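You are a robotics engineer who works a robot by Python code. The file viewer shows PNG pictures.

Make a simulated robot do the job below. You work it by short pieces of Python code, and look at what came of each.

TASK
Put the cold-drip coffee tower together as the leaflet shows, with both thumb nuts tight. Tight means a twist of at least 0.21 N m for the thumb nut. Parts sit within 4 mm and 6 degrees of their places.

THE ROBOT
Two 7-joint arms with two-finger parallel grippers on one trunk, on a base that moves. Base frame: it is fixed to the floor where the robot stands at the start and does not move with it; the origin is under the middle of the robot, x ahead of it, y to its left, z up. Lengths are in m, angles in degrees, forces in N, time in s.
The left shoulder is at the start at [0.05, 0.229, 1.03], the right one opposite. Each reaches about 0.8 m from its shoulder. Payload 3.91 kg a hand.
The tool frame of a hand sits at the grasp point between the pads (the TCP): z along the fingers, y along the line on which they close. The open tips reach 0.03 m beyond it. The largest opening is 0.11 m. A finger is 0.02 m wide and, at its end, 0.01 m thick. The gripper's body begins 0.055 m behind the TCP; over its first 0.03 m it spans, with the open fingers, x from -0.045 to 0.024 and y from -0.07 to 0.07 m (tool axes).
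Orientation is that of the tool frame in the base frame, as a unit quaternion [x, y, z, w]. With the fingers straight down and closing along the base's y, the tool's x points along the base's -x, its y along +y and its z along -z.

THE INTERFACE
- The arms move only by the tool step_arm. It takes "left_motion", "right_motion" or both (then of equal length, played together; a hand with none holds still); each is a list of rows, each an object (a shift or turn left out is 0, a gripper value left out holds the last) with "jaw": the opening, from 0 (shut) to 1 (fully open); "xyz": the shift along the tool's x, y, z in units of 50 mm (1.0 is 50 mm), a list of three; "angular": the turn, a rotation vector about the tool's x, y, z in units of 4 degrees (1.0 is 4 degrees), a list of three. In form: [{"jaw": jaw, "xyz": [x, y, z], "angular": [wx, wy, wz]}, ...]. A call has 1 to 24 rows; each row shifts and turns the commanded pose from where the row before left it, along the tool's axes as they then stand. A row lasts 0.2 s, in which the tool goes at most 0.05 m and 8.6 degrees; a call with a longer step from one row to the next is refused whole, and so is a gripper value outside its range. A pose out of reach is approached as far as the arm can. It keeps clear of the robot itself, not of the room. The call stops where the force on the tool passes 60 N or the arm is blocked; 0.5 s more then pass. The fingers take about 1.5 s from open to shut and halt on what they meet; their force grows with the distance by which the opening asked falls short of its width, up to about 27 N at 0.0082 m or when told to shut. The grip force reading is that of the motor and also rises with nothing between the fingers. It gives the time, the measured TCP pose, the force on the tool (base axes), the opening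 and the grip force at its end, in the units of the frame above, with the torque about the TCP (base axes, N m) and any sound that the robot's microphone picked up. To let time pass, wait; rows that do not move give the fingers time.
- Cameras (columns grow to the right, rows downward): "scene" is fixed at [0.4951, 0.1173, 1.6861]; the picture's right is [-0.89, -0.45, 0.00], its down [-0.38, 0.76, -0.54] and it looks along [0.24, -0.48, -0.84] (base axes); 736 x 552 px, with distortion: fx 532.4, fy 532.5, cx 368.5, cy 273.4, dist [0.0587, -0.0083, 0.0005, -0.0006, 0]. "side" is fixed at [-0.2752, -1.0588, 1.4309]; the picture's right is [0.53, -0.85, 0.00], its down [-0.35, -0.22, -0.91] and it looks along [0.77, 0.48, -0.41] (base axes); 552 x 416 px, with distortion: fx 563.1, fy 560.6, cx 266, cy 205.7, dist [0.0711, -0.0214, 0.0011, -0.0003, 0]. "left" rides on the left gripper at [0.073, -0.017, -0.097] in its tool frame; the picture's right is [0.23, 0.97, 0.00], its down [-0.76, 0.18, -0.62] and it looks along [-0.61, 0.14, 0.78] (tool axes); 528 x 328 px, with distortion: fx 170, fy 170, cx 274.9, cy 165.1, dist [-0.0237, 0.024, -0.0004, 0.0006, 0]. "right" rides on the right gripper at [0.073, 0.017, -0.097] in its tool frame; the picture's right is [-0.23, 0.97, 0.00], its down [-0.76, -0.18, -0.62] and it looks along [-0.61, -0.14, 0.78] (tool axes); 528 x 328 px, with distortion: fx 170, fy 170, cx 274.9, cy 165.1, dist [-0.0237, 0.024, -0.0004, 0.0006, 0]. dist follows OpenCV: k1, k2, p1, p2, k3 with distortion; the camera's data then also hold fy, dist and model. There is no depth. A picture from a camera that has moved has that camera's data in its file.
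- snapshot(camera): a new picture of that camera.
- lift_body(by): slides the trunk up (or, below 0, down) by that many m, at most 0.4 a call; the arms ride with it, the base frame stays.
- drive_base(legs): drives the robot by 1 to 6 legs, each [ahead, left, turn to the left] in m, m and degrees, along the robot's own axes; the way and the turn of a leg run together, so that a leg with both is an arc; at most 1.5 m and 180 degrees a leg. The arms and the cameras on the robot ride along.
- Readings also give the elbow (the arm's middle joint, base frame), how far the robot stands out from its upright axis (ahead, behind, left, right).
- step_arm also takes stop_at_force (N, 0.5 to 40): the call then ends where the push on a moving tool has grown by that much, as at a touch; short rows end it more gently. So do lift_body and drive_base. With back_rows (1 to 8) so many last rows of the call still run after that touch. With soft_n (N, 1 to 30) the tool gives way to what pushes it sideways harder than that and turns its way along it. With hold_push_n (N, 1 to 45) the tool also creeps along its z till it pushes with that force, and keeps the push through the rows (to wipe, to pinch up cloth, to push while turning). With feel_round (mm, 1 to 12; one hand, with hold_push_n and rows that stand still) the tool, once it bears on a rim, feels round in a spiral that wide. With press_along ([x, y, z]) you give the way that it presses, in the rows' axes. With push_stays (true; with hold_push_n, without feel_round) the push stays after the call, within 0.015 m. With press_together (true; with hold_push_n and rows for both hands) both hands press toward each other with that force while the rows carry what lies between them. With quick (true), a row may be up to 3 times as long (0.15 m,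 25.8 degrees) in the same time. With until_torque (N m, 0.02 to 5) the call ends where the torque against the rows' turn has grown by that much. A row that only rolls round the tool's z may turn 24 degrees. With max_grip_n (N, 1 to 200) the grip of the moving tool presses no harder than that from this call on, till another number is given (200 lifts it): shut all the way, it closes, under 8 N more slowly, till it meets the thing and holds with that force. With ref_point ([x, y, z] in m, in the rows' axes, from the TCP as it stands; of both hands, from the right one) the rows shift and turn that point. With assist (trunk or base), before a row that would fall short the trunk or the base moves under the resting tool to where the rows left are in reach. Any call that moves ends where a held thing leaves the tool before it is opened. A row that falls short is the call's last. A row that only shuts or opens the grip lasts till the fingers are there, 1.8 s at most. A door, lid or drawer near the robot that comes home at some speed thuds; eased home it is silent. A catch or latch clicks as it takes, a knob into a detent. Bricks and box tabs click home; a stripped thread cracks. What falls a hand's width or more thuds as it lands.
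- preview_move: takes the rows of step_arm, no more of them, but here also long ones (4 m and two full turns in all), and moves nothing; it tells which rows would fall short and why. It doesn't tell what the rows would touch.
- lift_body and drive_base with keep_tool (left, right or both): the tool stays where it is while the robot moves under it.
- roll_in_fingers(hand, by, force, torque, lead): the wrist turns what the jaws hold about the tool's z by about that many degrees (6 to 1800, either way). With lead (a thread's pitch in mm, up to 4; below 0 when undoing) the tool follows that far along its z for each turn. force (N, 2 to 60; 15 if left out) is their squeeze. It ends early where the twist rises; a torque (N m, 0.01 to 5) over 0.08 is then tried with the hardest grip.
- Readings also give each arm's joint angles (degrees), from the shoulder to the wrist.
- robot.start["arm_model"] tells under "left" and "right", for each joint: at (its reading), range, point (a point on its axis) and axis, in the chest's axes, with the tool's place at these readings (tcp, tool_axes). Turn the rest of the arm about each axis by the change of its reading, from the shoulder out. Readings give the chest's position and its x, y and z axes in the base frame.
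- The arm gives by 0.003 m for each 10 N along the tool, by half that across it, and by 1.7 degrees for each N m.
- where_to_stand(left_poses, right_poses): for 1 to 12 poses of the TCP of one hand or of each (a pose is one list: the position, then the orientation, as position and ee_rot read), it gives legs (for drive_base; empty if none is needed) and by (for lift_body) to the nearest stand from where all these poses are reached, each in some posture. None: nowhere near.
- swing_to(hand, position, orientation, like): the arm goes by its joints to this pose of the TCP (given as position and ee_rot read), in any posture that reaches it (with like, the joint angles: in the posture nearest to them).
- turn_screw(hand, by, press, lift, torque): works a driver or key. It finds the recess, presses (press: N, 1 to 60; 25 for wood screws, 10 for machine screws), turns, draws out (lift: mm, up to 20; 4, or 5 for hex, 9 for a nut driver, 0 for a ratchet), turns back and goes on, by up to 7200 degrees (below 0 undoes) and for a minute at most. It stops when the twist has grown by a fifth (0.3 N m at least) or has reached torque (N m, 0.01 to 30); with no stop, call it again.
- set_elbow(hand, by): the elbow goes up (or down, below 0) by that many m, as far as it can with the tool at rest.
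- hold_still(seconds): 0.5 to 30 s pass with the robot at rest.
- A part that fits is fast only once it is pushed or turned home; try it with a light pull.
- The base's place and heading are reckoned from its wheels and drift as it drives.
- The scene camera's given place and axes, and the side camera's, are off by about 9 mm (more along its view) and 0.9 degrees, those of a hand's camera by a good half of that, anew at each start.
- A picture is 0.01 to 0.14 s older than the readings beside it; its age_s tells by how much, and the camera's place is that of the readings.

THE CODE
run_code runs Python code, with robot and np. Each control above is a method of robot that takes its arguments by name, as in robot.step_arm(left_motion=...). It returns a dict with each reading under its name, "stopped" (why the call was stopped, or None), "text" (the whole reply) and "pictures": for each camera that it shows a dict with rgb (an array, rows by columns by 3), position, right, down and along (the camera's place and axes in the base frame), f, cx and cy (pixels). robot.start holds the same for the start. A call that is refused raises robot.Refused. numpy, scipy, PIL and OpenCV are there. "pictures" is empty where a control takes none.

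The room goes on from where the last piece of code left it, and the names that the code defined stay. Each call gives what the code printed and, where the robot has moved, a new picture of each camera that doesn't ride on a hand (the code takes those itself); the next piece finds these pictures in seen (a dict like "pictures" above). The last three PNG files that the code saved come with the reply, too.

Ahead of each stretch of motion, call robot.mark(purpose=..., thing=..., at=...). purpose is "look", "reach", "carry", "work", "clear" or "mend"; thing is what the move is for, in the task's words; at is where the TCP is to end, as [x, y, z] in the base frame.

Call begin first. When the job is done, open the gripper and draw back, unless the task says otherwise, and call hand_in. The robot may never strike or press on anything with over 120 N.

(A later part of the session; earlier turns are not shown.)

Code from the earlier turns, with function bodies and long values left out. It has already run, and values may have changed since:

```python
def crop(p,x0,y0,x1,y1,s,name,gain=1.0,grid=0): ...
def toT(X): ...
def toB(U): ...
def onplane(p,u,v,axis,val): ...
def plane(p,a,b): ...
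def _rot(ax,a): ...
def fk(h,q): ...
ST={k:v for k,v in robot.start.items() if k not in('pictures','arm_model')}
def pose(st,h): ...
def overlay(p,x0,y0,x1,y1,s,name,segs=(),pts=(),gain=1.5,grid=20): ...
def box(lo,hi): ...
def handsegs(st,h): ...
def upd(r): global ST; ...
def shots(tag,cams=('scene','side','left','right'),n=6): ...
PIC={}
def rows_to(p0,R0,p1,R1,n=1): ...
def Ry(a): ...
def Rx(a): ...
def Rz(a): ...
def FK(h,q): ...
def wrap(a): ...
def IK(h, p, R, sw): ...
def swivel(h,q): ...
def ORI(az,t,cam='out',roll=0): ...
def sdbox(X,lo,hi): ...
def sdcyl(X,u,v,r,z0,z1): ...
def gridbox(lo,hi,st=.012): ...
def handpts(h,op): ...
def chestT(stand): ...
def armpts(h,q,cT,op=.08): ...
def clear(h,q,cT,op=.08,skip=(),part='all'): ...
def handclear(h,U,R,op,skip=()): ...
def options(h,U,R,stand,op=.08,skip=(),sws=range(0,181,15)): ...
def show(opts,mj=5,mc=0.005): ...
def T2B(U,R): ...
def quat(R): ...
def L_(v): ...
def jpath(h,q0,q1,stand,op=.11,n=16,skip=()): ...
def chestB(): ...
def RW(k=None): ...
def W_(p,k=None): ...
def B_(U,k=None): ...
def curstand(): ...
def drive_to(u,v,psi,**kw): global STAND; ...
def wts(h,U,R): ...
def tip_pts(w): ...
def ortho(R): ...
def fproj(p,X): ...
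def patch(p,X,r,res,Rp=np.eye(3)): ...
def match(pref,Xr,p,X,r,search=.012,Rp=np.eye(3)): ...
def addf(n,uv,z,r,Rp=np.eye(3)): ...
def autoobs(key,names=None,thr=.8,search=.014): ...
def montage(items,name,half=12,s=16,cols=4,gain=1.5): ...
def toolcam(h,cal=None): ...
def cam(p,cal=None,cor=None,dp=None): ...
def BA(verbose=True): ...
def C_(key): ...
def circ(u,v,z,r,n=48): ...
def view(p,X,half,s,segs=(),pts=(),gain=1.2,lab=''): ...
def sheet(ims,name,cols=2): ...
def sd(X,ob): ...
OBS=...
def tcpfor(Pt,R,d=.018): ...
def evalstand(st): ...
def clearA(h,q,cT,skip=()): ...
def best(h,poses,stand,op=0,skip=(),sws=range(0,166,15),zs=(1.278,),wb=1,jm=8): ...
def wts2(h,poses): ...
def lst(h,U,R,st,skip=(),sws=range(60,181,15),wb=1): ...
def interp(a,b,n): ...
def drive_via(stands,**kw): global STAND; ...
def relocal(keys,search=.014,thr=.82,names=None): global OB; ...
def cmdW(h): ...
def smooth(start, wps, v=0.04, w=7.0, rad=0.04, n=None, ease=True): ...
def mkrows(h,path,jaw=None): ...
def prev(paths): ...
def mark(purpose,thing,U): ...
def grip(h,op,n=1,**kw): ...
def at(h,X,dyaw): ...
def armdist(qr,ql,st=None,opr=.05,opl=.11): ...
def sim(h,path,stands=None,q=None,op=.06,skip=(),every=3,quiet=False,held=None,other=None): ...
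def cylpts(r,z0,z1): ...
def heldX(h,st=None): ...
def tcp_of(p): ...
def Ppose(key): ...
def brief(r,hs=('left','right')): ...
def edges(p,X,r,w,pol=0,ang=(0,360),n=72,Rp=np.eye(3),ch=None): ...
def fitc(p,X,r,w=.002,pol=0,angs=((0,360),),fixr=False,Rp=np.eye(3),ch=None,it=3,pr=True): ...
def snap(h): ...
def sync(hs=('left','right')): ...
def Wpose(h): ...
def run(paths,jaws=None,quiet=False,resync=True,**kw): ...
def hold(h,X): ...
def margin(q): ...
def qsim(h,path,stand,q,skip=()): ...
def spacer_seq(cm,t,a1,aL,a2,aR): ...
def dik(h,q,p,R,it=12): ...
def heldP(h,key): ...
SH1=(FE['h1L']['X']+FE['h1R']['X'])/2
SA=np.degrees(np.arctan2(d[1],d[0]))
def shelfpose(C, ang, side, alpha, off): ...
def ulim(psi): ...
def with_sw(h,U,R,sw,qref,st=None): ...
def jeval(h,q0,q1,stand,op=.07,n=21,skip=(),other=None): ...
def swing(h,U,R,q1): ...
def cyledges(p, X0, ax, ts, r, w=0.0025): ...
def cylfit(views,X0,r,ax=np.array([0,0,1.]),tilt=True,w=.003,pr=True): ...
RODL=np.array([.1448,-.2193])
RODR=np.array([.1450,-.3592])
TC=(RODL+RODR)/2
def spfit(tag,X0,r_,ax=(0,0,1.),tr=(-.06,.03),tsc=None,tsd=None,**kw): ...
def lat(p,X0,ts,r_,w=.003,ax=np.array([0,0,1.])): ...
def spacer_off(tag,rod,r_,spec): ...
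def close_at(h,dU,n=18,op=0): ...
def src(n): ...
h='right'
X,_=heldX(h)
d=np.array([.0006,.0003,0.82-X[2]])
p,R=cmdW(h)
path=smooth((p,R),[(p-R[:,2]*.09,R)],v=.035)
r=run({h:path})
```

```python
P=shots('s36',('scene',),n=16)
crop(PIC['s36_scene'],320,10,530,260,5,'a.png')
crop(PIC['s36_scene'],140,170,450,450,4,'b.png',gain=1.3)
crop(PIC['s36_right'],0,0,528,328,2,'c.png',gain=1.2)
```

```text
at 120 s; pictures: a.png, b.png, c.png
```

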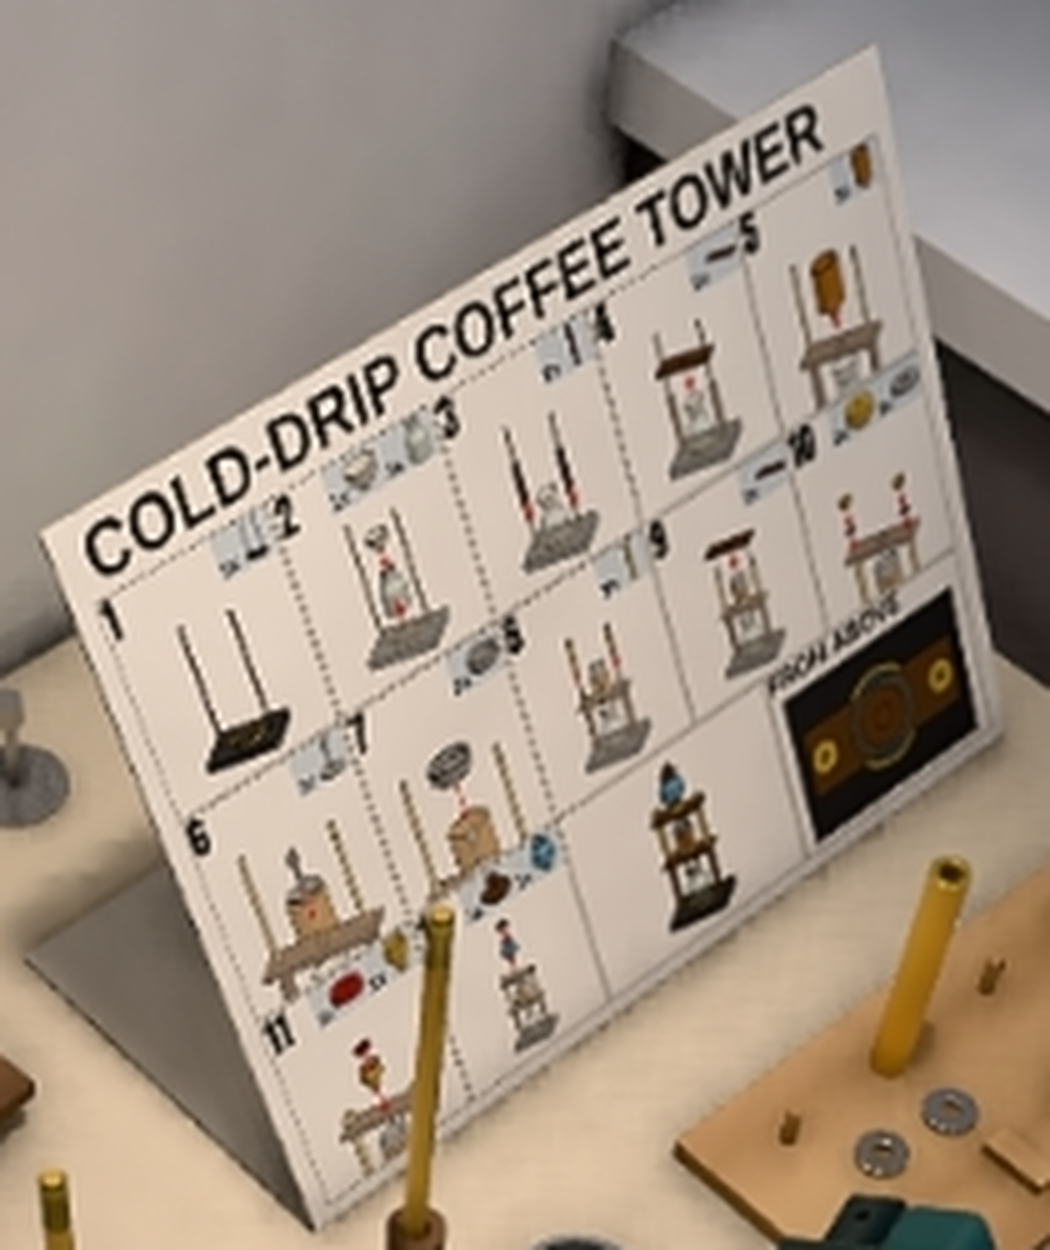

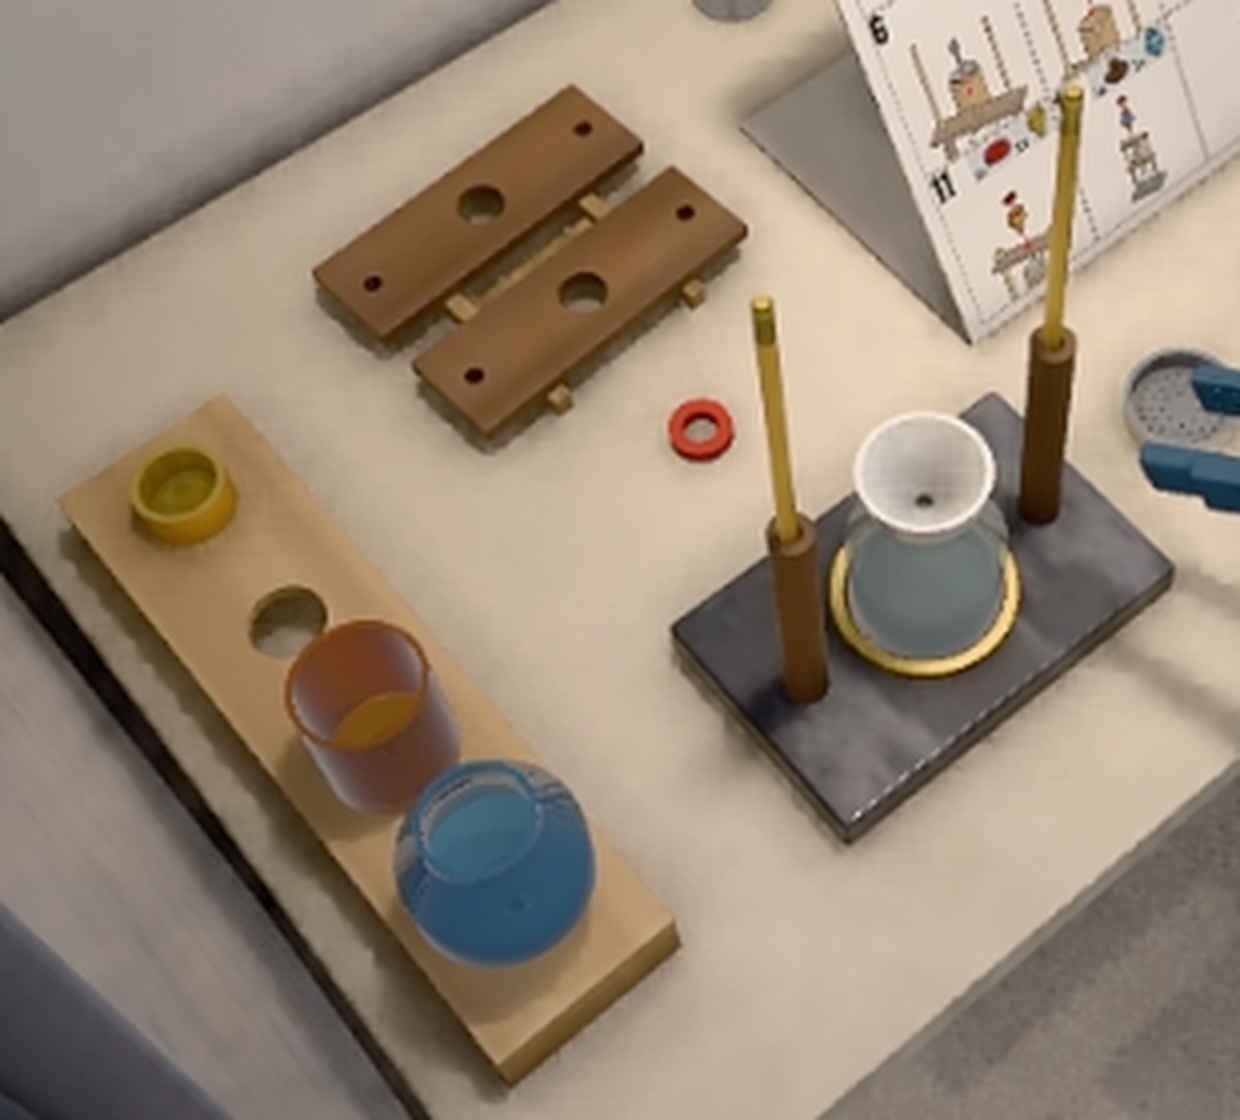

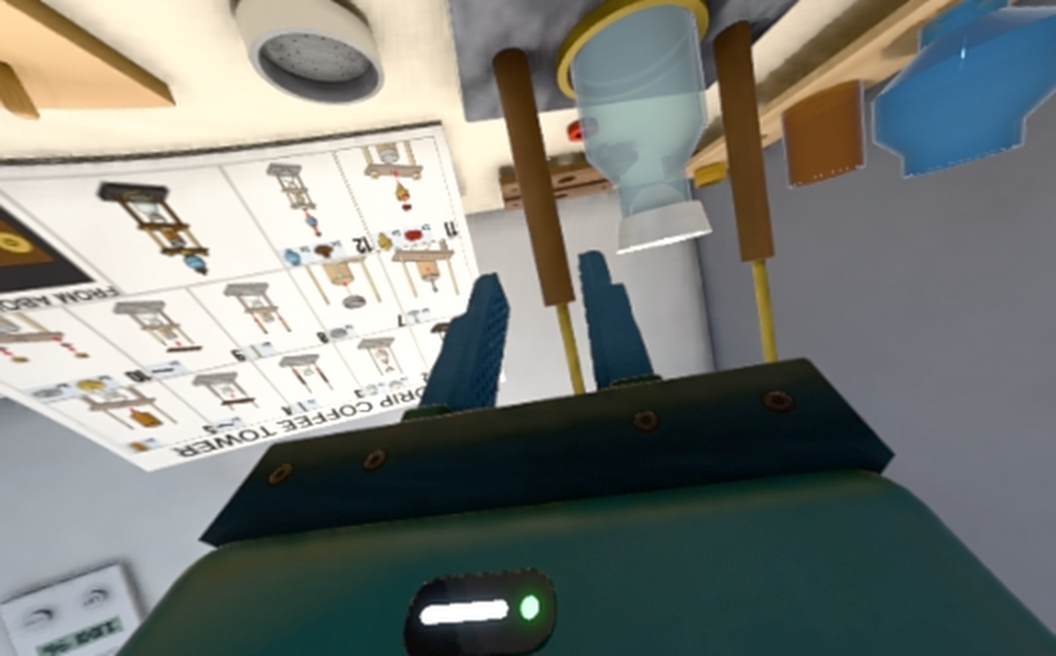

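```python
TA=np.degrees(np.arctan2(*(RODL-RODR)[[1,0]]));print(TA)
def shelfpose2(C,ang,side,alpha,off,cam='out',dep=.007):
    az=ang if side>0 else ang-180;R=ORI(az,alpha,cam);P_=np.array(C)+off*np.array([np.cos(np.radians(az)),np.sin(np.radians(az)),0])+[0,0,-dep]
    return tcpfor(P_,R,.023),R
skipall=[k for k in OBS if k not in('rodL','rodR')]
def remain(side,alpha,off,cam,mg=.004):
    for dz in np.arange(.08,-.001,-.002):
        U,R=shelfpose2([*TC,.952+dz],TA,side,alpha,off,cam)
        if handclear('right',U,R,.066,skipall)[0][0]<mg: return round(dz+.002,3)
    return 0
for cam_ in('out','in'):
    for alpha in(0,10,15,20,25,30,40,50,60):
        print(cam_,alpha,[(round(o,2),remain(1,alpha,o,cam_)) for o in(-.085,-.07,-.02,0,.01,.02,.03,.04,.05)])
```

```text
90.08190956466143
out 0 [(-0.09, np.float64(0.082)), (-0.07, np.float64(0.082)), (-0.02, np.float64(0.072)), (0, np.float64(0.052)), (0.01, np.float64(0.052)), (0.02, np.float64(0.032)), (0.03, np.float64(0.046)), (0.04, np.float64(0.08)), (0.05, np.float64(0.082))]
out 10 [(-0.09, np.float64(0.078)), (-0.07, np.float64(0.08)), (-0.02, np.float64(0.08)), (0, np.float64(0.058)), (0.01, np.float64(0.04)), (0.02, np.float64(0.042)), (0.03, np.float64(0.042)), (0.04, np.float64(0.024)), (0.05, np.float64(0.04))]
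out 15 [(-0.09, np.float64(0.022)), (-0.07, np.float64(0.078)), (-0.02, np.float64(0.082)), (0, np.float64(0.082)), (0.01, np.float64(0.062)), (0.02, np.float64(0.036)), (0.03, np.float64(0.038)), (0.04, np.float64(0.038)), (0.05, np.float64(0.022))]
out 20 [(-0.09, np.float64(0.024)), (-0.07, np.float64(0.078)), (-0.02, np.float64(0.082)), (0, np.float64(0.082)), (0.01, np.float64(0.082)), (0.02, np.float64(0.06)), (0.03, np.float64(0.032)), (0.04, np.float64(0.036)), (0.05, np.float64(0.036))]
out 25 [(-0.09, np.float64(0.034)), (-0.07, np.float64(0.018)), (-0.02, np.float64(0.082)), (0, np.float64(0.082)), (0.01, np.float64(0.082)), (0.02, np.float64(0.082)), (0.03, np.float64(0.066)), (0.04, np.float64(0.026)), (0.05, np.float64(0.032))]
out 30 [(-0.09, np.float64(0.028)), (-0.07, np.float64(0.032)), (-0.02, np.float64(0.082)), (0, np.float64(0.082)), (0.01, np.float64(0.082)), (0.02, np.float64(0.082)), (0.03, np.float64(0.082)), (0.04, np.float64(0.068)), (0.05, np.float64(0.038))]
out 40 [(-0.09, np.float64(0.01)), (-0.07, np.float64(0.022)), (-0.02, np.float64(0.082)), (0, np.float64(0.082)), (0.01, np.float64(0.082)), (0.02, np.float64(0.082)), (0.03, np.float64(0.082)), (0.04, np.float64(0.082)), (0.05, np.float64(0.082))]
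out 50 [(-0.09, 0), (-0.07, 0), (-0.02, np.float64(0.082)), (0, np.float64(0.082)), (0.01, np.float64(0.082)), (0.02, np.float64(0.082)), (0.03, np.float64(0.082)), (0.04, np.float64(0.082)), (0.05, np.float64(0.082))]
out 60 [(-0.09, 0), (-0.07, 0), (-0.02, np.float64(0.082)), (0, np.float64(0.082)), (0.01, np.float64(0.082)), (0.02, np.float64(0.082)), (0.03, np.float64(0.082)), (0.04, np.float64(0.082)), (0.05, np.float64(0.082))]
in 0 [(-0.09, np.float64(0.082)), (-0.07, np.float64(0.082)), (-0.02, np.float64(0.032)), (0, np.float64(0.052)), (0.01, np.float64(0.052)), (0.02, np.float64(0.072)), (0.03, np.float64(0.072)), (0.04, np.float64(0.072)), (0.05, np.float64(0.082))]
in 10 [(-0.09, np.float64(0.068)), (-0.07, np.float64(0.08)), (-0.02, np.float64(0.06)), (0, np.float64(0.042)), (0.01, np.float64(0.064)), (0.02, np.float64(0.066)), (0.03, np.float64(0.068)), (0.04, np.float64(0.07)), (0.05, np.float64(0.072))]
in 15 [(-0.09, np.float64(0.064)), (-0.07, np.float64(0.078)), (-0.02, np.float64(0.082)), (0, np.float64(0.056)), (0.01, np.float64(0.048)), (0.02, np.float64(0.072)), (0.03, np.float64(0.074)), (0.04, np.float64(0.078)), (0.05, np.float64(0.08))]
in 20 [(-0.09, np.float64(0.062)), (-0.07, np.float64(0.078)), (-0.02, np.float64(0.082)), (0, np.float64(0.068)), (0.01, np.float64(0.06)), (0.02, np.float64(0.056)), (0.03, np.float64(0.08)), (0.04, np.float64(0.082)), (0.05, np.float64(0.082))]
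in 25 [(-0.09, 0), (-0.07, np.float64(0.064)), (-0.02, np.float64(0.082)), (0, np.float64(0.08)), (0.01, np.float64(0.074)), (0.02, np.float64(0.066)), (0.03, np.float64(0.082)), (0.04, np.float64(0.082)), (0.05, np.float64(0.082))]
in 30 [(-0.09, 0), (-0.07, np.float64(0.06)), (-0.02, np.float64(0.082)), (0, np.float64(0.082)), (0.01, np.float64(0.082)), (0.02, np.float64(0.078)), (0.03, np.float64(0.072)), (0.04, np.float64(0.082)), (0.05, np.float64(0.082))]
in 40 [(-0.09, 0), (-0.07, 0), (-0.02, np.float64(0.082)), (0, np.float64(0.082)), (0.01, np.float64(0.082)), (0.02, np.float64(0.082)), (0.03, np.float64(0.082)), (0.04, np.float64(0.082)), (0.05, np.float64(0.082))]
in 50 [(-0.09, 0), (-0.07, 0), (-0.02, np.float64(0.082)), (0, np.float64(0.082)), (0.01, np.float64(0.082)), (0.02, np.float64(0.082)), (0.03, np.float64(0.082)), (0.04, np.float64(0.082)), (0.05, np.float64(0.082))]
in 60 [(-0.09, 0), (-0.07, 0), (-0.02, np.float64(0.082)), (0, np.float64(0.082)), (0.01, np.float64(0.082)), (0.02, np.float64(0.082)), (0.03, np.float64(0.082)), (0.04, np.float64(0.082)), (0.05, np.float64(0.082))]
at 120 s; pictures: none, as the robot has not moved
```

```python
import time
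def shelfp(C,ang,side,alpha,off,tip=.010):
    # tip: depth of the finger end's middle below the shelf top
    az=ang if side>0 else ang-180;R=ORI(az,alpha);P_=np.array(C)+off*np.array([np.cos(np.radians(az)),np.sin(np.radians(az)),0])+[0,0,-tip]
    return tcpfor(P_,R,.03),R
t0=time.time()
for side in(1,-1):
  for st in [(-.275,-.36,58),(-.275,-.42,58),(-.275,-.48,58),(-.275,-.42,45),(-.26,-.42,30),(-.275,-.45,70)]:
    for wb in (1,-1):
        ps=[shelfp(SH1,SA,side,12,.04),shelfp([*TC,1.135],TA,side,12,.04),shelfp([*TC,.975],TA,side,12,.04)]
        print(side,st,wb,[best('right',[p_],st,wb=wb,sws=range(60,181,15)) for p_ in ps])
print(time.time()-t0)
```

```text
1 (-0.275, -0.36, 58) 1 [(0.055, 'leaflet', 1.278, 135, [[76, 58, -130, 62, -52, 34, -54]]), (-1,), (-1,)]
1 (-0.275, -0.36, 58) -1 [(0.055, 'leaflet', 1.278, 135, [[76, 58, -130, 62, 128, -34, 126]]), (-1,), (-1,)]
1 (-0.275, -0.42, 58) 1 [(0.053, 'leaflet', 1.278, 135, [[75, 48, -130, 52, -48, 37, -53]]), (0.181, 'self', 1.278, 90, [[112, 75, -100, 131, -83, 84, 23]]), (0.024, 'rodL', 1.278, 75, [[25, 66, -38, 128, -117, 84, 18]])]
1 (-0.275, -0.42, 58) -1 [(0.053, 'leaflet', 1.278, 135, [[75, 48, -130, 52, 132, -37, 127]]), (0.181, 'self', 1.278, 90, [[112, 75, -100, 131, 97, -84, -157]]), (0.024, 'rodL', 1.278, 75, [[25, 66, -38, 128, 63, -84, -162]])]
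1 (-0.275, -0.48, 58) 1 [(0.053, 'leaflet', 1.278, 135, [[72, 37, -129, 36, -42, 43, -55]]), (0.206, 'self', 1.278, 90, [[103, 64, -92, 121, -86, 84, 25]]), (0.024, 'rodL', 1.278, 75, [[46, 59, -57, 119, -116, 83, 21]])]
1 (-0.275, -0.48, 58) -1 [(0.053, 'leaflet', 1.278, 135, [[72, 37, -129, 36, 138, -43, 125]]), (0.206, 'self', 1.278, 90, [[103, 64, -92, 121, 94, -84, -155]]), (0.024, 'rodL', 1.278, 75, [[46, 59, -57, 119, 64, -83, -159]])]
1 (-0.275, -0.42, 45) 1 [(0.046, 'rodR', 1.278, 120, [[68, 24, -115, 25, -54, 51, -60]]), (0.192, 'self', 1.278, 90, [[100, 55, -89, 120, -85, 84, 20]]), (0.024, 'rodL', 1.278, 75, [[54, 52, -67, 118, -115, 83, 16]])]
1 (-0.275, -0.42, 45) -1 [(0.046, 'rodR', 1.278, 120, [[68, 24, -115, 25, 126, -51, 120]]), (0.192, 'self', 1.278, 90, [[100, 55, -89, 120, 95, -84, -160]]), (0.024, 'rodL', 1.278, 90, [[75, 54, -92, 118, 72, -71, -159]])]
1 (-0.26, -0.42, 30) 1 [(-1,), (0.203, 'self', 1.278, 90, [[97, 32, -86, 108, -86, 84, 16]]), (0.024, 'rodL', 1.278, 75, [[66, 31, -79, 106, -113, 82, 12]])]
1 (-0.26, -0.42, 30) -1 [(-1,), (-1,), (0.024, 'rodL', 1.278, 90, [[80, 32, -96, 106, 75, -70, -164]])]
1 (-0.275, -0.45, 70) 1 [(0.051, 'leaflet', 1.278, 135, [[72, 64, -126, 59, -52, 34, -49]]), (0.168, 'leaflet', 1.278, 75, [[17, 82, 1, 135, -88, 98, 26]]), (0.024, 'rodL', 1.278, 75, [[-12, 68, 0, 133, -118, 84, 19]])]
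1 (-0.275, -0.45, 70) -1 [(0.051, 'leaflet', 1.278, 135, [[72, 64, -126, 59, 128, -34, 131]]), (0.168, 'leaflet', 1.278, 75, [[17, 82, 1, 135, 92, -98, -154]]), (0.024, 'rodL', 1.278, 75, [[-12, 68, 0, 133, 62, -84, -161]])]
-1 (-0.275, -0.36, 58) 1 [(0.064, 'leaflet', 1.278, 135, [[77, 56, -131, 60, -76, 52, 145]]), (-1,), (0.024, 'rodR', 1.278, 90, [[19, 81, -39, 135, -106, 94, -162]])]
-1 (-0.275, -0.36, 58) -1 [(0.064, 'leaflet', 1.278, 135, [[77, 56, -131, 60, 104, -52, -35]]), (-1,), (0.024, 'rodR', 1.278, 90, [[19, 81, -39, 135, 74, -94, 18]])]
-1 (-0.275, -0.42, 58) 1 [(0.062, 'leaflet', 1.278, 135, [[75, 46, -130, 50, -70, 55, 144]]), (0.185, 'self', 1.278, 90, [[109, 73, -98, 129, -74, 106, -155]]), (0.024, 'rodR', 1.278, 75, [[30, 65, -43, 127, -109, 106, -161]])]
-1 (-0.275, -0.42, 58) -1 [(0.062, 'leaflet', 1.278, 135, [[75, 46, -130, 50, 110, -55, -36]]), (0.185, 'self', 1.278, 90, [[109, 73, -98, 129, 106, -106, 25]]), (0.024, 'rodR', 1.278, 75, [[30, 65, -43, 127, 71, -106, 19]])]
-1 (-0.275, -0.48, 58) 1 [(0.063, 'leaflet', 1.278, 135, [[71, 34, -128, 33, -63, 61, 138]]), (0.212, 'self', 1.278, 90, [[102, 62, -91, 119, -76, 106, -154]]), (0.024, 'rodR', 1.278, 75, [[49, 57, -59, 117, -107, 106, -158]])]
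-1 (-0.275, -0.48, 58) -1 [(0.063, 'leaflet', 1.278, 135, [[71, 34, -128, 33, 117, -61, -42]]), (0.212, 'self', 1.278, 90, [[102, 62, -91, 119, 104, -106, 26]]), (0.024, 'rodR', 1.278, 75, [[49, 57, -59, 117, 73, -106, 22]])]
-1 (-0.275, -0.42, 45) 1 [(-1,), (0.197, 'self', 1.278, 90, [[99, 53, -89, 118, -77, 106, -159]]), (0.024, 'rodR', 1.278, 75, [[56, 50, -69, 116, -108, 106, -163]])]
-1 (-0.275, -0.42, 45) -1 [(-1,), (0.198, 'self', 1.278, 120, [[135, 44, -132, 118, 118, -82, 12]]), (0.024, 'rodR', 1.278, 75, [[56, 50, -69, 116, 72, -106, 17]])]
-1 (-0.26, -0.42, 30) 1 [(-1,), (0.2, 'self', 1.278, 90, [[96, 30, -86, 106, -79, 107, -164]]), (-1,)]
-1 (-0.26, -0.42, 30) -1 [(-1,), (0.2, 'self', 1.278, 90, [[96, 30, -86, 106, 101, -107, 16]]), (0.024, 'rodR', 1.278, 75, [[67, 29, -80, 104, 72, -105, 12]])]
-1 (-0.275, -0.45, 70) 1 [(0.06, 'leaflet', 1.278, 135, [[73, 62, -126, 58, -74, 53, 148]]), (-1,), (0.024, 'rodR', 1.278, 75, [[-5, 68, -6, 131, -110, 107, -159]])]
-1 (-0.275, -0.45, 70) -1 [(0.06, 'leaflet', 1.278, 135, [[73, 62, -126, 58, 106, -53, -32]]), (-1,), (0.024, 'rodR', 1.278, 75, [[-5, 68, -6, 131, 70, -107, 21]])]
0.654958963394165
at 120 s; pictures: none, as the robot has not moved
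```

```python
h='right';q0=np.array(ST['right_joint angles'],float);cs=curstand()
AL,OFF=10,.035
def tochest(U,R,st): cT=chestT(st);return cT[1].T@(U-cT[0]),cT[1].T@R
def fromchest(p,R,st): cT=chestT(st);return cT[1]@p+cT[0],cT[1]@R
for st in [(-.275,-.42,58,1.278),(-.275,-.45,58,1.278),(-.275,-.48,58,1.278)]:
  Up,Rp=shelfp(SH1,SA,1,AL,OFF)
  for sw in (120,135,150):
    U1=np.array([.30,-.31,1.19]);qs=[q for q in IK(h,*tochest(U1,Rp,st),sw) if q[5]>0]
    if not qs: print(st,sw,'none');continue
    q1=qs[0];print(st,sw,q1.round(),jeval(h,q0,q1,cs,op=.05))
    pa=smooth((U1,Rp),[(Up+[0,0,.10],Rp),(Up,Rp)]);a=qsim(h,pa,st,q1);print('   pick',a)
    Ut,Rt=shelfp([*TC,1.135],TA,1,AL,OFF)
    pb=smooth((Up,Rp),[(Up+[0,0,.08],Rp),(Ut+[.11,0,.03],Rt),(Ut+[0,0,.02],Rt),(Ut,Rt)]);b=qsim(h,pb,st,np.array(a['q'],float));print('   carry',b)
    pc=smooth((Ut,Rt),[(Ut-[0,0,.16],Rt)]);c=qsim(h,pc,st,np.array(b['q'],float));print('   down',c)
```

```text
(-0.275, -0.42, 58, 1.278) 120 [ -4. 122.  -3. 105. -55.  67. -28.] {'clear': (0.033, 'spR'), 'arms': 0.338, 'dev': np.float64(0.108), 'sink': np.float64(0.0), 'end': array([ 0.026, -0.763,  1.19 ]), 'z': array([ 0.12,  0.13, -0.98])}
   pick {'clear': (0.059, 'leaflet'), 'jm': 3, 'err': 0.115, 'step': 10, 'tot': 230, 'm6': 22, 'q': [-63, 130, 6, 87, -39, 22, -47]}
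   carry {'clear': (0.06, 'leaflet'), 'jm': 1, 'err': 0.099, 'step': 10, 'tot': 272, 'm6': 22, 'q': [-12, 143, 5, 130, -50, 41, 2]}
   down {'clear': (0.024, 'rodL'), 'jm': 2, 'err': 0.0, 'step': 13, 'tot': 155, 'm6': 24, 'q': [-46, 141, 8, 128, -99, 25, 40]}
(-0.275, -0.42, 58, 1.278) 135 [ -6. 134. -10. 105. -42.  58. -37.] {'clear': (0.039, 'ye1'), 'arms': 0.338, 'dev': np.float64(0.14), 'sink': np.float64(0.005), 'end': array([ 0.026, -0.763,  1.19 ]), 'z': array([ 0.12,  0.13, -0.98])}
   pick {'clear': (0.056, 'leaflet'), 'jm': 5, 'err': 0.121, 'step': 10, 'tot': 189, 'm6': 20, 'q': [-61, 130, 3, 89, -38, 20, -47]}
   carry {'clear': (0.055, 'leaflet'), 'jm': 1, 'err': 0.105, 'step': 10, 'tot': 282, 'm6': 20, 'q': [-12, 144, 5, 130, -50, 41, 2]}
   down {'clear': (0.024, 'rodL'), 'jm': 3, 'err': 0.0, 'step': 12, 'tot': 154, 'm6': 24, 'q': [-46, 140, 8, 128, -99, 25, 40]}
(-0.275, -0.42, 58, 1.278) 150 [-10. 145. -17. 105. -26.  51. -49.] {'clear': (0.011, 'ye1'), 'arms': 0.338, 'dev': np.float64(0.18), 'sink': np.float64(0.025), 'end': array([ 0.026, -0.763,  1.19 ]), 'z': array([ 0.12,  0.13, -0.98])}
   pick {'clear': (0.079, 'leaflet'), 'jm': 4, 'err': 0.129, 'step': 9, 'tot': 169, 'm6': 22, 'q': [-60, 135, 2, 88, -29, 22, -53]}
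   carry {'clear': (0.082, 'leaflet'), 'jm': 2, 'err': 0.112, 'step': 10, 'tot': 281, 'm6': 23, 'q': [-12, 143, 5, 130, -51, 42, 3]}
   down {'clear': (0.024, 'rodL'), 'jm': 3, 'err': 0.0, 'step': 12, 'tot': 153, 'm6': 22, 'q': [-45, 142, 8, 128, -99, 24, 41]}
(-0.275, -0.45, 58, 1.278) 120 [-13. 123.   7. 102. -56.  67. -25.] {'clear': (0.033, 'spR'), 'arms': 0.338, 'dev': np.float64(0.116), 'sink': np.float64(0.0), 'end': array([ 0.048, -0.743,  1.19 ]), 'z': array([ 0.12,  0.13, -0.98])}
   pick {'clear': (0.07, 'leaflet'), 'jm': 7, 'err': 0.148, 'step': 10, 'tot': 191, 'm6': 25, 'q': [-59, 132, 6, 89, -40, 25, -43]}
   carry {'clear': (0.068, 'leaflet'), 'jm': 3, 'err': 0.127, 'step': 8, 'tot': 247, 'm6': 24, 'q': [-19, 143, 13, 125, -53, 44, 7]}
   down {'clear': (0.024, 'rodL'), 'jm': 3, 'err': 0.0, 'step': 11, 'tot': 134, 'm6': 28, 'q': [-50, 142, 15, 124, -93, 28, 37]}
(-0.275, -0.45, 58, 1.278) 135 [-13. 134.  -3. 102. -42.  58. -34.] {'clear': (0.029, 'ye1'), 'arms': 0.338, 'dev': np.float64(0.15), 'sink': np.float64(0.007), 'end': array([ 0.048, -0.743,  1.19 ]), 'z': array([ 0.12,  0.13, -0.98])}
   pick {'clear': (0.082, 'leaflet'), 'jm': 10, 'err': 0.161, 'step': 9, 'tot': 147, 'm6': 28, 'q': [-56, 133, 6, 89, -38, 28, -44]}
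   carry {'clear': (0.075, 'leaflet'), 'jm': 3, 'err': 0.144, 'step': 9, 'tot': 251, 'm6': 26, 'q': [-19, 143, 12, 125, -52, 44, 6]}
   down {'clear': (0.024, 'rodL'), 'jm': 3, 'err': 0.0, 'step': 10, 'tot': 133, 'm6': 27, 'q': [-49, 142, 14, 124, -93, 27, 37]}
(-0.275, -0.45, 58, 1.278) 150 [-15. 145. -12. 102. -26.  52. -46.] {'clear': (0.005, 'ye1'), 'arms': 0.338, 'dev': np.float64(0.19), 'sink': np.float64(0.027), 'end': array([ 0.048, -0.743,  1.19 ]), 'z': array([ 0.12,  0.13, -0.98])}
   pick {'clear': (0.075, 'leaflet'), 'jm': 2, 'err': 0.126, 'step': 9, 'tot': 168, 'm6': 23, 'q': [-64, 137, 6, 85, -29, 23, -50]}
   carry {'clear': (0.07, 'leaflet'), 'jm': 2, 'err': 0.108, 'step': 9, 'tot': 254, 'm6': 23, 'q': [-19, 143, 13, 125, -52, 44, 6]}
   down {'clear': (0.024, 'rodL'), 'jm': 3, 'err': 0.0, 'step': 10, 'tot': 133, 'm6': 27, 'q': [-49, 142, 14, 124, -93, 27, 37]}
(-0.275, -0.48, 58, 1.278) 120 [-22. 124.  16.  98. -56.  68. -23.] {'clear': (0.032, 'spR'), 'arms': 0.338, 'dev': np.float64(0.129), 'sink': np.float64(0.0), 'end': array([ 0.071, -0.723,  1.19 ]), 'z': array([ 0.12,  0.13, -0.98])}
   pick {'clear': (0.054, 'leaflet'), 'jm': 3, 'err': 0.139, 'step': 10, 'tot': 200, 'm6': 20, 'q': [-63, 136, 7, 87, -37, 20, -44]}
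   carry {'clear': (0.058, 'leaflet'), 'jm': 2, 'err': 0.124, 'step': 9, 'tot': 249, 'm6': 21, 'q': [-25, 144, 19, 120, -53, 46, 9]}
   down {'clear': (0.024, 'rodL'), 'jm': 3, 'err': 0.0, 'step': 8, 'tot': 117, 'm6': 30, 'q': [-54, 143, 21, 118, -88, 30, 33]}
(-0.275, -0.48, 58, 1.278) 135 [-19. 135.   4.  98. -42.  59. -31.] {'clear': (0.021, 'ye1'), 'arms': 0.338, 'dev': np.float64(0.164), 'sink': np.float64(0.01), 'end': array([ 0.071, -0.723,  1.19 ]), 'z': array([ 0.12,  0.13, -0.98])}
   pick {'clear': (0.069, 'leaflet'), 'jm': 5, 'err': 0.152, 'step': 8, 'tot': 152, 'm6': 25, 'q': [-61, 136, 8, 87, -37, 25, -43]}
   carry {'clear': (0.063, 'leaflet'), 'jm': 2, 'err': 0.133, 'step': 9, 'tot': 250, 'm6': 23, 'q': [-25, 144, 19, 120, -53, 46, 8]}
   down {'clear': (0.024, 'rodL'), 'jm': 3, 'err': 0.0, 'step': 9, 'tot': 117, 'm6': 30, 'q': [-54, 143, 21, 118, -88, 30, 33]}
(-0.275, -0.48, 58, 1.278) 150 [-20. 146.  -6.  98. -26.  52. -43.] {'clear': (-0.001, 'ye1'), 'arms': 0.338, 'dev': np.float64(0.205), 'sink': np.float64(0.03), 'end': array([ 0.071, -0.723,  1.19 ]), 'z': array([ 0.12,  0.13, -0.98])}
   pick {'clear': (0.085, 'leaflet'), 'jm': 3, 'err': 0.16, 'step': 8, 'tot': 144, 'm6': 26, 'q': [-60, 139, 7, 87, -32, 26, -45]}
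   carry {'clear': (0.08, 'leaflet'), 'jm': 2, 'err': 0.14, 'step': 9, 'tot': 247, 'm6': 26, 'q': [-25, 144, 19, 120, -53, 46, 9]}
   down {'clear': (0.024, 'rodL'), 'jm': 3, 'err': 0.0, 'step': 8, 'tot': 117, 'm6': 30, 'q': [-54, 143, 21, 118, -88, 30, 33]}
at 120 s; pictures: none, as the robot has not moved
```

```python
def qA(h,U,R,sw,st,wb=1):
    qs=[q for q in IK(h,*tochest(np.array(U),R,st),sw) if q[5]*wb>0 and q[1]<90]
    return qs[0] if qs else None
for st in [(-.275,-.42,58,1.278),(-.275,-.45,58,1.278),(-.275,-.48,58,1.278)]:
  Up,Rp=shelfp(SH1,SA,1,AL,OFF)
  for sw in (90,100,110,120):
    U1=np.array([.30,-.31,1.17]);q1=qA(h,U1,Rp,sw,st)
    if q1 is None: print(st,sw,'none');continue
    print(st,sw,q1.round(),jeval(h,q0,q1,cs,op=.05))
    pa=smooth((U1,Rp),[(Up+[0,0,.10],Rp),(Up,Rp)]);a=qsim(h,pa,st,q1);print('   pick',a)
    Ut,Rt=shelfp([*TC,1.135],TA,1,AL,OFF)
    pb=smooth((Up,Rp),[(Up+[0,0,.08],Rp),(Ut+[.11,0,.03],Rt),(Ut+[0,0,.02],Rt),(Ut,Rt)]);b=qsim(h,pb,st,np.array(a['q'],float));print('   carry',b)
    pc=smooth((Ut,Rt),[(Ut-[0,0,.16],Rt)]);c=qsim(h,pc,st,np.array(b['q'],float));print('   down',c)
```

```text
(-0.275, -0.42, 58, 1.278) 90 none
(-0.275, -0.42, 58, 1.278) 100 none
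(-0.275, -0.42, 58, 1.278) 110 none
(-0.275, -0.42, 58, 1.278) 120 none
(-0.275, -0.45, 58, 1.278) 90 [ 130.   79. -121.  103.  -79.   87.  -15.] {'clear': (0.003, 'rodR'), 'arms': 0.338, 'dev': np.float64(0.141), 'sink': np.float64(0.0), 'end': array([ 0.048, -0.743,  1.17 ]), 'z': array([ 0.12,  0.13, -0.98])}
   pick {'clear': (0.05, 'leaflet'), 'jm': 21, 'err': 0.0, 'step': 8, 'tot': 263, 'm6': 44, 'q': [70, 45, -118, 45, -59, 44, -48]}
   carry {'clear': (0.054, 'leaflet'), 'jm': 19, 'err': 0.0, 'step': 9, 'tot': 331, 'm6': 44, 'q': [127, 67, -119, 125, -79, 78, 23]}
   down {'clear': (0.024, 'rodL'), 'jm': 17, 'err': 0.0, 'step': 5, 'tot': 92, 'm6': 58, 'q': [104, 64, -127, 124, -104, 58, 30]}
(-0.275, -0.45, 58, 1.278) 100 none
(-0.275, -0.45, 58, 1.278) 110 none
(-0.275, -0.45, 58, 1.278) 120 none
(-0.275, -0.48, 58, 1.278) 90 [ 117.   74. -108.   99.  -79.   87.  -13.] {'clear': (-0.003, 'rodR'), 'arms': 0.338, 'dev': np.float64(0.142), 'sink': np.float64(0.0), 'end': array([ 0.071, -0.723,  1.17 ]), 'z': array([ 0.12,  0.13, -0.98])}
   pick {'clear': (0.048, 'leaflet'), 'jm': 31, 'err': 0.0, 'step': 9, 'tot': 256, 'm6': 49, 'q': [67, 39, -109, 36, -63, 49, -49]}
   carry {'clear': (0.051, 'leaflet'), 'jm': 24, 'err': 0.0, 'step': 9, 'tot': 324, 'm6': 49, 'q': [120, 62, -112, 120, -80, 78, 24]}
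   down {'clear': (0.024, 'rodL'), 'jm': 22, 'err': 0.0, 'step': 5, 'tot': 86, 'm6': 58, 'q': [101, 58, -123, 118, -102, 58, 30]}
(-0.275, -0.48, 58, 1.278) 100 [ 138.   70. -135.   99.  -73.   80.  -15.] {'clear': (0.003, 'rodR'), 'arms': 0.338, 'dev': np.float64(0.131), 'sink': np.float64(0.0), 'end': array([ 0.071, -0.723,  1.17 ]), 'z': array([ 0.12,  0.13, -0.98])}
   pick {'clear': (0.051, 'leaflet'), 'jm': 15, 'err': 0.0, 'step': 9, 'tot': 273, 'm6': 47, 'q': [69, 38, -117, 36, -56, 47, -50]}
   carry {'clear': (0.054, 'leaflet'), 'jm': 21, 'err': 0.0, 'step': 9, 'tot': 332, 'm6': 47, 'q': [127, 60, -121, 120, -78, 74, 23]}
   down {'clear': (0.024, 'rodL'), 'jm': 20, 'err': 0.0, 'step': 5, 'tot': 85, 'm6': 56, 'q': [104, 57, -127, 118, -101, 56, 31]}
(-0.275, -0.48, 58, 1.278) 110 none
(-0.275, -0.48, 58, 1.278) 120 none
at 120 s; pictures: none, as the robot has not moved
```

```python
RST=(-.275,-.47,58,1.278);res=[]
for U1 in [(.3,-.31,1.17),(.3,-.40,1.17),(.25,-.45,1.17),(.30,-.48,1.17),(.22,-.40,1.17),(.2,-.5,1.17),(.25,-.55,1.17),(.15,-.45,1.17),(.15,-.55,1.17)]:
  for az,tl in ((96,10),(96,25),(60,20),(130,15),(20,20)):
    for sw in (90,100,110):
      R1=ORI(az,tl);q1=qA(h,U1,R1,sw,RST)
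      if q1 is None or margin(q1)<12: continue
      e=jeval(h,q0,q1,cs,op=.05);res.append((e['clear'],e['dev'],U1,az,tl,sw,q1.round().tolist(),e['end']))
for x in sorted(res,key=lambda x:-x[0][0])[:14]: print(x)
```

```text
((0.001, 'rodR'), np.float64(0.143), (0.3, -0.31, 1.17), 60, 20, 90, [133.0, 81.0, -124.0, 111.0, -90.0, 78.0, 28.0], array([ 0.063, -0.73 ,  1.17 ]))
((0.001, 'rodR'), np.float64(0.139), (0.3, -0.31, 1.17), 130, 15, 90, [119.0, 76.0, -111.0, 95.0, -71.0, 88.0, -53.0], array([ 0.063, -0.73 ,  1.17 ]))
((0.001, 'rodR'), np.float64(0.149), (0.3, -0.31, 1.17), 20, 20, 90, [116.0, 76.0, -106.0, 113.0, -100.0, 90.0, 74.0], array([ 0.063, -0.73 ,  1.17 ]))
((-0.002, 'rodR'), np.float64(0.141), (0.3, -0.31, 1.17), 96, 10, 90, [120.0, 76.0, -111.0, 101.0, -79.0, 87.0, -14.0], array([ 0.063, -0.73 ,  1.17 ]))
at 120 s; pictures: none, as the robot has not moved
```

```python
t0=time.time()
def scan(Pt,sts,tilts,azs,rolls,wb,op=.04,skip=(),d=.02,top=6,hh='right',zs=(1.278,)):
    res=[]
    for tl in tilts:
      for az in (azs if tl else azs[:1]):
        for ro in rolls:
          R1=ORI(az,tl,'out',ro);U1=tcpfor(Pt,R1,d);hc=handclear(hh,U1,R1,op,skip+('table',))[0]
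          if hc[0]<.008: continue
          for st in sts:
            b=best(hh,[(U1,R1)],st,skip=skip,wb=wb,sws=range(90,181,15),zs=zs)
            if b[0]>0: res.append((min(b[0],hc[0]+.01),tl,az,ro,st,hc,b))
    for x in sorted(res,key=lambda x:-x[0])[:top]: print('  ',x[1:])
sts=[(-.275,-.42,58),(-.275,-.47,58),(-.275,-.52,58)]
for wb in(1,-1):
    print('filter',wb);scan([.516,-.462,.831],sts,(0,10,20),(30,60,90),range(-180,180,30),wb,skip=('filter',))
print(time.time()-t0)
```

```text
filter 1
   (10, 60, -180, (-0.275, -0.42, 58), (0.009, 'wall'), (0.015, 'leaflet', 1.278, 150, [[65, 62, -129, 27, -24, 49, 123]]))
   (10, 60, -150, (-0.275, -0.42, 58), (0.023, 'wall'), (0.015, 'leaflet', 1.278, 150, [[65, 62, -129, 27, -24, 49, 153]]))
   (10, 60, -90, (-0.275, -0.42, 58), (0.023, 'wall'), (0.015, 'leaflet', 1.278, 150, [[65, 62, -129, 27, -24, 49, -147]]))
   (10, 60, -60, (-0.275, -0.42, 58), (0.009, 'wall'), (0.015, 'leaflet', 1.278, 150, [[65, 62, -129, 27, -24, 49, -117]]))
   (10, 60, -30, (-0.275, -0.42, 58), (0.012, 'wall'), (0.015, 'leaflet', 1.278, 150, [[65, 62, -129, 27, -24, 49, -87]]))
   (10, 60, 120, (-0.275, -0.42, 58), (0.008, 'wall'), (0.015, 'leaflet', 1.278, 150, [[65, 62, -129, 27, -24, 49, 63]]))
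filter -1
   (10, 30, -180, (-0.275, -0.42, 58), (0.028, 'leaflet'), (0.014, 'leaflet', 1.278, 150, [[72, 64, -136, 38, 147, -40, -19]]))
   (10, 30, -150, (-0.275, -0.42, 58), (0.029, 'leaflet'), (0.014, 'leaflet', 1.278, 150, [[72, 64, -136, 38, 147, -40, 11]]))
   (10, 30, -120, (-0.275, -0.42, 58), (0.028, 'wall'), (0.014, 'leaflet', 1.278, 150, [[72, 64, -136, 38, 147, -40, 41]]))
   (10, 30, -90, (-0.275, -0.42, 58), (0.015, 'wall'), (0.014, 'leaflet', 1.278, 150, [[72, 64, -136, 38, 147, -40, 71]]))
   (10, 30, -60, (-0.275, -0.42, 58), (0.017, 'wall'), (0.014, 'leaflet', 1.278, 150, [[72, 64, -136, 38, 147, -40, 101]]))
   (10, 30, 90, (-0.275, -0.42, 58), (0.013, 'wall'), (0.014, 'leaflet', 1.278, 150, [[72, 64, -136, 38, 147, -40, -109]]))
2.3727118968963623
at 120 s; pictures: none, as the robot has not moved
```

```python
t0=time.time()
sts=[(ulim(ps)-.003,vc,ps) for ps in(45,58,70) for vc in(-.27,-.32,-.37)]
for wb in(1,-1):
    print('filter',wb);scan([.516,-.462,.831],sts,(10,20),(0,30,60),range(-180,180,45),wb,skip=('filter',),zs=(1.278,1.2),top=8)
print(time.time()-t0)
```

```text
filter 1
   (10, 60, -135, (np.float64(-0.26945559950500686), -0.37, 70), (0.023, 'wall'), (0.023, 'leaflet', 1.2, 165, [[155, 81, 130, 52, -7, 44, 155]]))
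   (10, 60, -90, (np.float64(-0.26945559950500686), -0.37, 70), (0.023, 'wall'), (0.023, 'leaflet', 1.2, 165, [[155, 81, 130, 52, -7, 44, -160]]))
   (10, 60, -135, (np.float64(-0.26945559950500686), -0.32, 70), (0.023, 'wall'), (0.022, 'leaflet', 1.2, 180, [[141, 82, 129, 46, 13, 48, 142]]))
   (10, 30, -180, (np.float64(-0.26945559950500686), -0.37, 70), (0.028, 'leaflet'), (0.021, 'leaflet', 1.2, 180, [[136, 74, 135, 58, 11, 36, 133]]))
   (10, 30, -90, (np.float64(-0.26945559950500686), -0.37, 70), (0.015, 'wall'), (0.021, 'leaflet', 1.2, 180, [[136, 74, 135, 58, 11, 36, -137]]))
   (10, 30, -45, (np.float64(-0.26945559950500686), -0.37, 70), (0.013, 'wall'), (0.021, 'leaflet', 1.2, 180, [[136, 74, 135, 58, 11, 36, -92]]))
   (10, 30, 90, (np.float64(-0.26945559950500686), -0.37, 70), (0.013, 'wall'), (0.021, 'leaflet', 1.2, 180, [[136, 74, 135, 58, 11, 36, 43]]))
   (10, 30, 135, (np.float64(-0.26945559950500686), -0.37, 70), (0.014, 'wall'), (0.021, 'leaflet', 1.2, 180, [[136, 74, 135, 58, 11, 36, 88]]))
filter -1
   (10, 60, -180, (np.float64(-0.26945559950500686), -0.37, 70), (0.009, 'wall'), (0.019, 'leaflet', 1.278, 150, [[10, 81, -73, 35, 156, -46, -66]]))
   (10, 60, -135, (np.float64(-0.26945559950500686), -0.37, 70), (0.023, 'wall'), (0.019, 'leaflet', 1.278, 150, [[10, 81, -73, 35, 156, -46, -21]]))
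   (10, 60, -90, (np.float64(-0.26945559950500686), -0.37, 70), (0.023, 'wall'), (0.019, 'leaflet', 1.278, 150, [[10, 81, -73, 35, 156, -46, 24]]))
   (10, 60, -45, (np.float64(-0.26945559950500686), -0.37, 70), (0.008, 'wall'), (0.019, 'leaflet', 1.278, 150, [[10, 81, -73, 35, 156, -46, 69]]))
   (10, 60, 135, (np.float64(-0.26945559950500686), -0.37, 70), (0.008, 'wall'), (0.019, 'leaflet', 1.278, 150, [[10, 81, -73, 35, 156, -46, -111]]))
   (10, 30, -180, (np.float64(-0.26945559950500686), -0.37, 70), (0.028, 'leaflet'), (0.018, 'leaflet', 1.278, 150, [[7, 85, -69, 45, 148, -38, -28]]))
   (10, 30, -135, (np.float64(-0.26945559950500686), -0.37, 70), (0.029, 'wall'), (0.018, 'leaflet', 1.278, 150, [[7, 85, -69, 45, 148, -38, 17]]))
   (10, 30, -90, (np.float64(-0.26945559950500686), -0.37, 70), (0.015, 'wall'), (0.018, 'leaflet', 1.278, 150, [[7, 85, -69, 45, 148, -38, 62]]))
9.735659122467041
at 120 s; pictures: none, as the robot has not moved
```

```python
t0=time.time()
for vc in(-.2,-.28,-.36,-.44):
  sts=[(round(ulim(ps)-.003,3),vc,ps) for ps in(45,58,70)]
  for wb in(1,-1):
    print('filter',vc,wb);scan([.516,-.462,.831],sts,(0,8,15),(-60,0),(-180,-135,135),wb,skip=('filter',),zs=(1.278,1.18),top=2)
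print(time.time()-t0)
```

```text
filter -0.2 1
filter -0.2 -1
filter -0.28 1
   (8, 0, -180, (np.float64(-0.269), -0.28, 70), (0.031, 'leaflet'), (0.019, 'leaflet', 1.18, 180, [[162, 78, 109, 54, 3, 41, 162]]))
   (8, 0, -135, (np.float64(-0.269), -0.28, 70), (0.019, 'wall'), (0.019, 'leaflet', 1.18, 180, [[162, 78, 109, 54, 3, 41, -153]]))
filter -0.28 -1
   (8, -60, 135, (np.float64(-0.269), -0.28, 70), (0.021, 'wall'), (0.02, 'leaflet', 1.278, 165, [[18, 79, -94, 28, 154, -48, 12]]))
   (8, -60, -180, (np.float64(-0.269), -0.28, 70), (0.008, 'wall'), (0.02, 'leaflet', 1.278, 165, [[18, 79, -94, 28, 154, -48, 57]]))
filter -0.36 1
   (8, -60, 135, (np.float64(-0.269), -0.36, 70), (0.021, 'wall'), (0.027, 'leaflet', 1.278, 165, [[60, 78, -137, 37, -29, 45, -156]]))
   (8, 0, -135, (np.float64(-0.269), -0.36, 70), (0.019, 'wall'), (0.023, 'leaflet', 1.18, 180, [[141, 71, 130, 61, 2, 36, -144]]))
filter -0.36 -1
   (8, -60, 135, (np.float64(-0.269), -0.36, 70), (0.021, 'wall'), (0.027, 'leaflet', 1.278, 165, [[60, 78, -137, 37, 151, -45, 24]]))
   (8, 0, -180, (np.float64(-0.269), -0.36, 70), (0.031, 'leaflet'), (0.02, 'leaflet', 1.278, 150, [[17, 85, -80, 44, 140, -39, 9]]))
filter -0.44 1
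   (8, -60, 135, (np.float64(-0.269), -0.44, 70), (0.021, 'wall'), (0.025, 'leaflet', 1.278, 150, [[62, 74, -126, 38, -47, 48, -142]]))
   (8, 0, -180, (np.float64(-0.269), -0.44, 70), (0.031, 'leaflet'), (0.023, 'leaflet', 1.278, 150, [[66, 79, -130, 47, -43, 38, -160]]))
filter -0.44 -1
   (8, -60, 135, (np.float64(-0.269), -0.44, 70), (0.021, 'wall'), (0.025, 'leaflet', 1.278, 150, [[62, 74, -126, 38, 133, -48, 38]]))
   (8, 0, -180, (np.float64(-0.269), -0.44, 70), (0.031, 'leaflet'), (0.023, 'leaflet', 1.278, 150, [[66, 79, -130, 47, 137, -38, 20]]))
5.87676477432251
at 120 s; pictures: none, as the robot has not moved
```

```python
AL,OFF=5,.03
for st in [(-.275,-.44,58,1.278),(-.275,-.48,58,1.278),(-.275,-.46,66,1.278),(-.275,-.50,66,1.278)]:
    Up,Rp=shelfp(SH1,SA,-1,AL,OFF);U1=np.array([.33,-.31,1.15])
    Uc,Rc=fromchest(*tochest(U1,Rp,st),cs)
    p,R=cmdW(h);p0=smooth((p,R),[(Uc,Rc)],v=.045,w=8)
    z=qsim(h,p0,cs,q0);print(st,Uc.round(3),len(p0),z,round(swivel(h,np.array(z['q'],float))),min(handclear(h,U,R_,.04)[0] for U,R_ in p0))
    pa=smooth((U1,Rp),[(Up+[0,0,.10],Rp),(Up,Rp)]);a=qsim(h,pa,st,np.array(z['q'],float));print('   pick',a)
    Ut,Rt=shelfp([*TC,1.135],TA,-1,AL,OFF)
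    pb=smooth((Up,Rp),[(Up+[0,0,.08],Rp),(Ut+[.11,0,.03],Rt),(Ut+[0,0,.02],Rt),(Ut,Rt)]);b=qsim(h,pb,st,np.array(a['q'],float));print('   carry',b)
    pc=smooth((Ut,Rt),[(Ut-[0,0,.16],Rt)]);c=qsim(h,pc,st,np.array(b['q'],float));print('   down',c)
```

```text
(-0.275, -0.44, 58, 1.278) [ 0.061 -0.772  1.15 ] 12 {'clear': (0.16, 'rodR'), 'jm': 19, 'err': 0.0, 'step': 17, 'tot': 442, 'm6': 53, 'q': [119, 71, -116, 93, 98, -96, -18]} 95 (0.053, 'spR')
   pick {'clear': (0.045, 'leaflet'), 'jm': 21, 'err': 0.0, 'step': 6, 'tot': 201, 'm6': 53, 'q': [72, 48, -120, 50, 108, -53, -38]}
   carry {'clear': (0.051, 'leaflet'), 'jm': 14, 'err': 0.0, 'step': 8, 'tot': 325, 'm6': 55, 'q': [125, 71, -115, 128, 106, -95, 23]}
   down {'clear': (0.017, 'rodR'), 'jm': 14, 'err': 0.0, 'step': 5, 'tot': 89, 'm6': 73, 'q': [103, 68, -126, 126, 82, -73, 26]}
(-0.275, -0.48, 58, 1.278) [ 0.091 -0.745  1.15 ] 11 {'clear': (0.158, 'rodR'), 'jm': 21, 'err': 0.0, 'step': 18, 'tot': 433, 'm6': 53, 'q': [117, 64, -116, 87, 100, -94, -17]} 99 (0.052, 'spR')
   pick {'clear': (0.045, 'leaflet'), 'jm': 24, 'err': 0.0, 'step': 7, 'tot': 201, 'm6': 57, 'q': [70, 40, -117, 39, 109, -57, -41]}
   carry {'clear': (0.049, 'leaflet'), 'jm': 17, 'err': 0.0, 'step': 9, 'tot': 319, 'm6': 58, 'q': [123, 63, -115, 121, 107, -91, 23]}
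   down {'clear': (0.017, 'rodR'), 'jm': 21, 'err': 0.0, 'step': 5, 'tot': 83, 'm6': 71, 'q': [103, 59, -125, 120, 86, -71, 27]}
(-0.275, -0.46, 66, 1.278) [ 0.022 -0.827  1.15 ] 13 {'clear': (0.16, 'self'), 'jm': 13, 'err': 0.0, 'step': 16, 'tot': 455, 'm6': 54, 'q': [119, 83, -111, 97, 93, -102, -16]} 87 (0.055, 'spR')
   pick {'clear': (0.045, 'leaflet'), 'jm': 16, 'err': 0.0, 'step': 6, 'tot': 220, 'm6': 50, 'q': [72, 58, -123, 55, 109, -50, -36]}
   carry {'clear': (0.051, 'leaflet'), 'jm': 7, 'err': 0.0, 'step': 8, 'tot': 347, 'm6': 52, 'q': [124, 81, -111, 131, 104, -101, 26]}
   down {'clear': (0.017, 'rodR'), 'jm': 11, 'err': 0.0, 'step': 6, 'tot': 96, 'm6': 76, 'q': [103, 79, -125, 129, 80, -76, 27]}
(-0.275, -0.5, 66, 1.278) [ 0.055 -0.805  1.15 ] 12 {'clear': (0.161, 'rodR'), 'jm': 16, 'err': 0.0, 'step': 17, 'tot': 444, 'm6': 53, 'q': [118, 75, -113, 91, 96, -99, -15]} 92 (0.054, 'spR')
   pick {'clear': (0.043, 'leaflet'), 'jm': 19, 'err': 0.0, 'step': 6, 'tot': 213, 'm6': 54, 'q': [70, 51, -119, 47, 110, -54, -37]}
   carry {'clear': (0.049, 'leaflet'), 'jm': 12, 'err': 0.0, 'step': 8, 'tot': 333, 'm6': 55, 'q': [123, 73, -114, 125, 105, -96, 26]}
   down {'clear': (0.017, 'rodR'), 'jm': 18, 'err': 0.0, 'step': 5, 'tot': 85, 'm6': 73, 'q': [103, 70, -125, 123, 84, -73, 29]}
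at 120 s; pictures: none, as the robot has not moved
```

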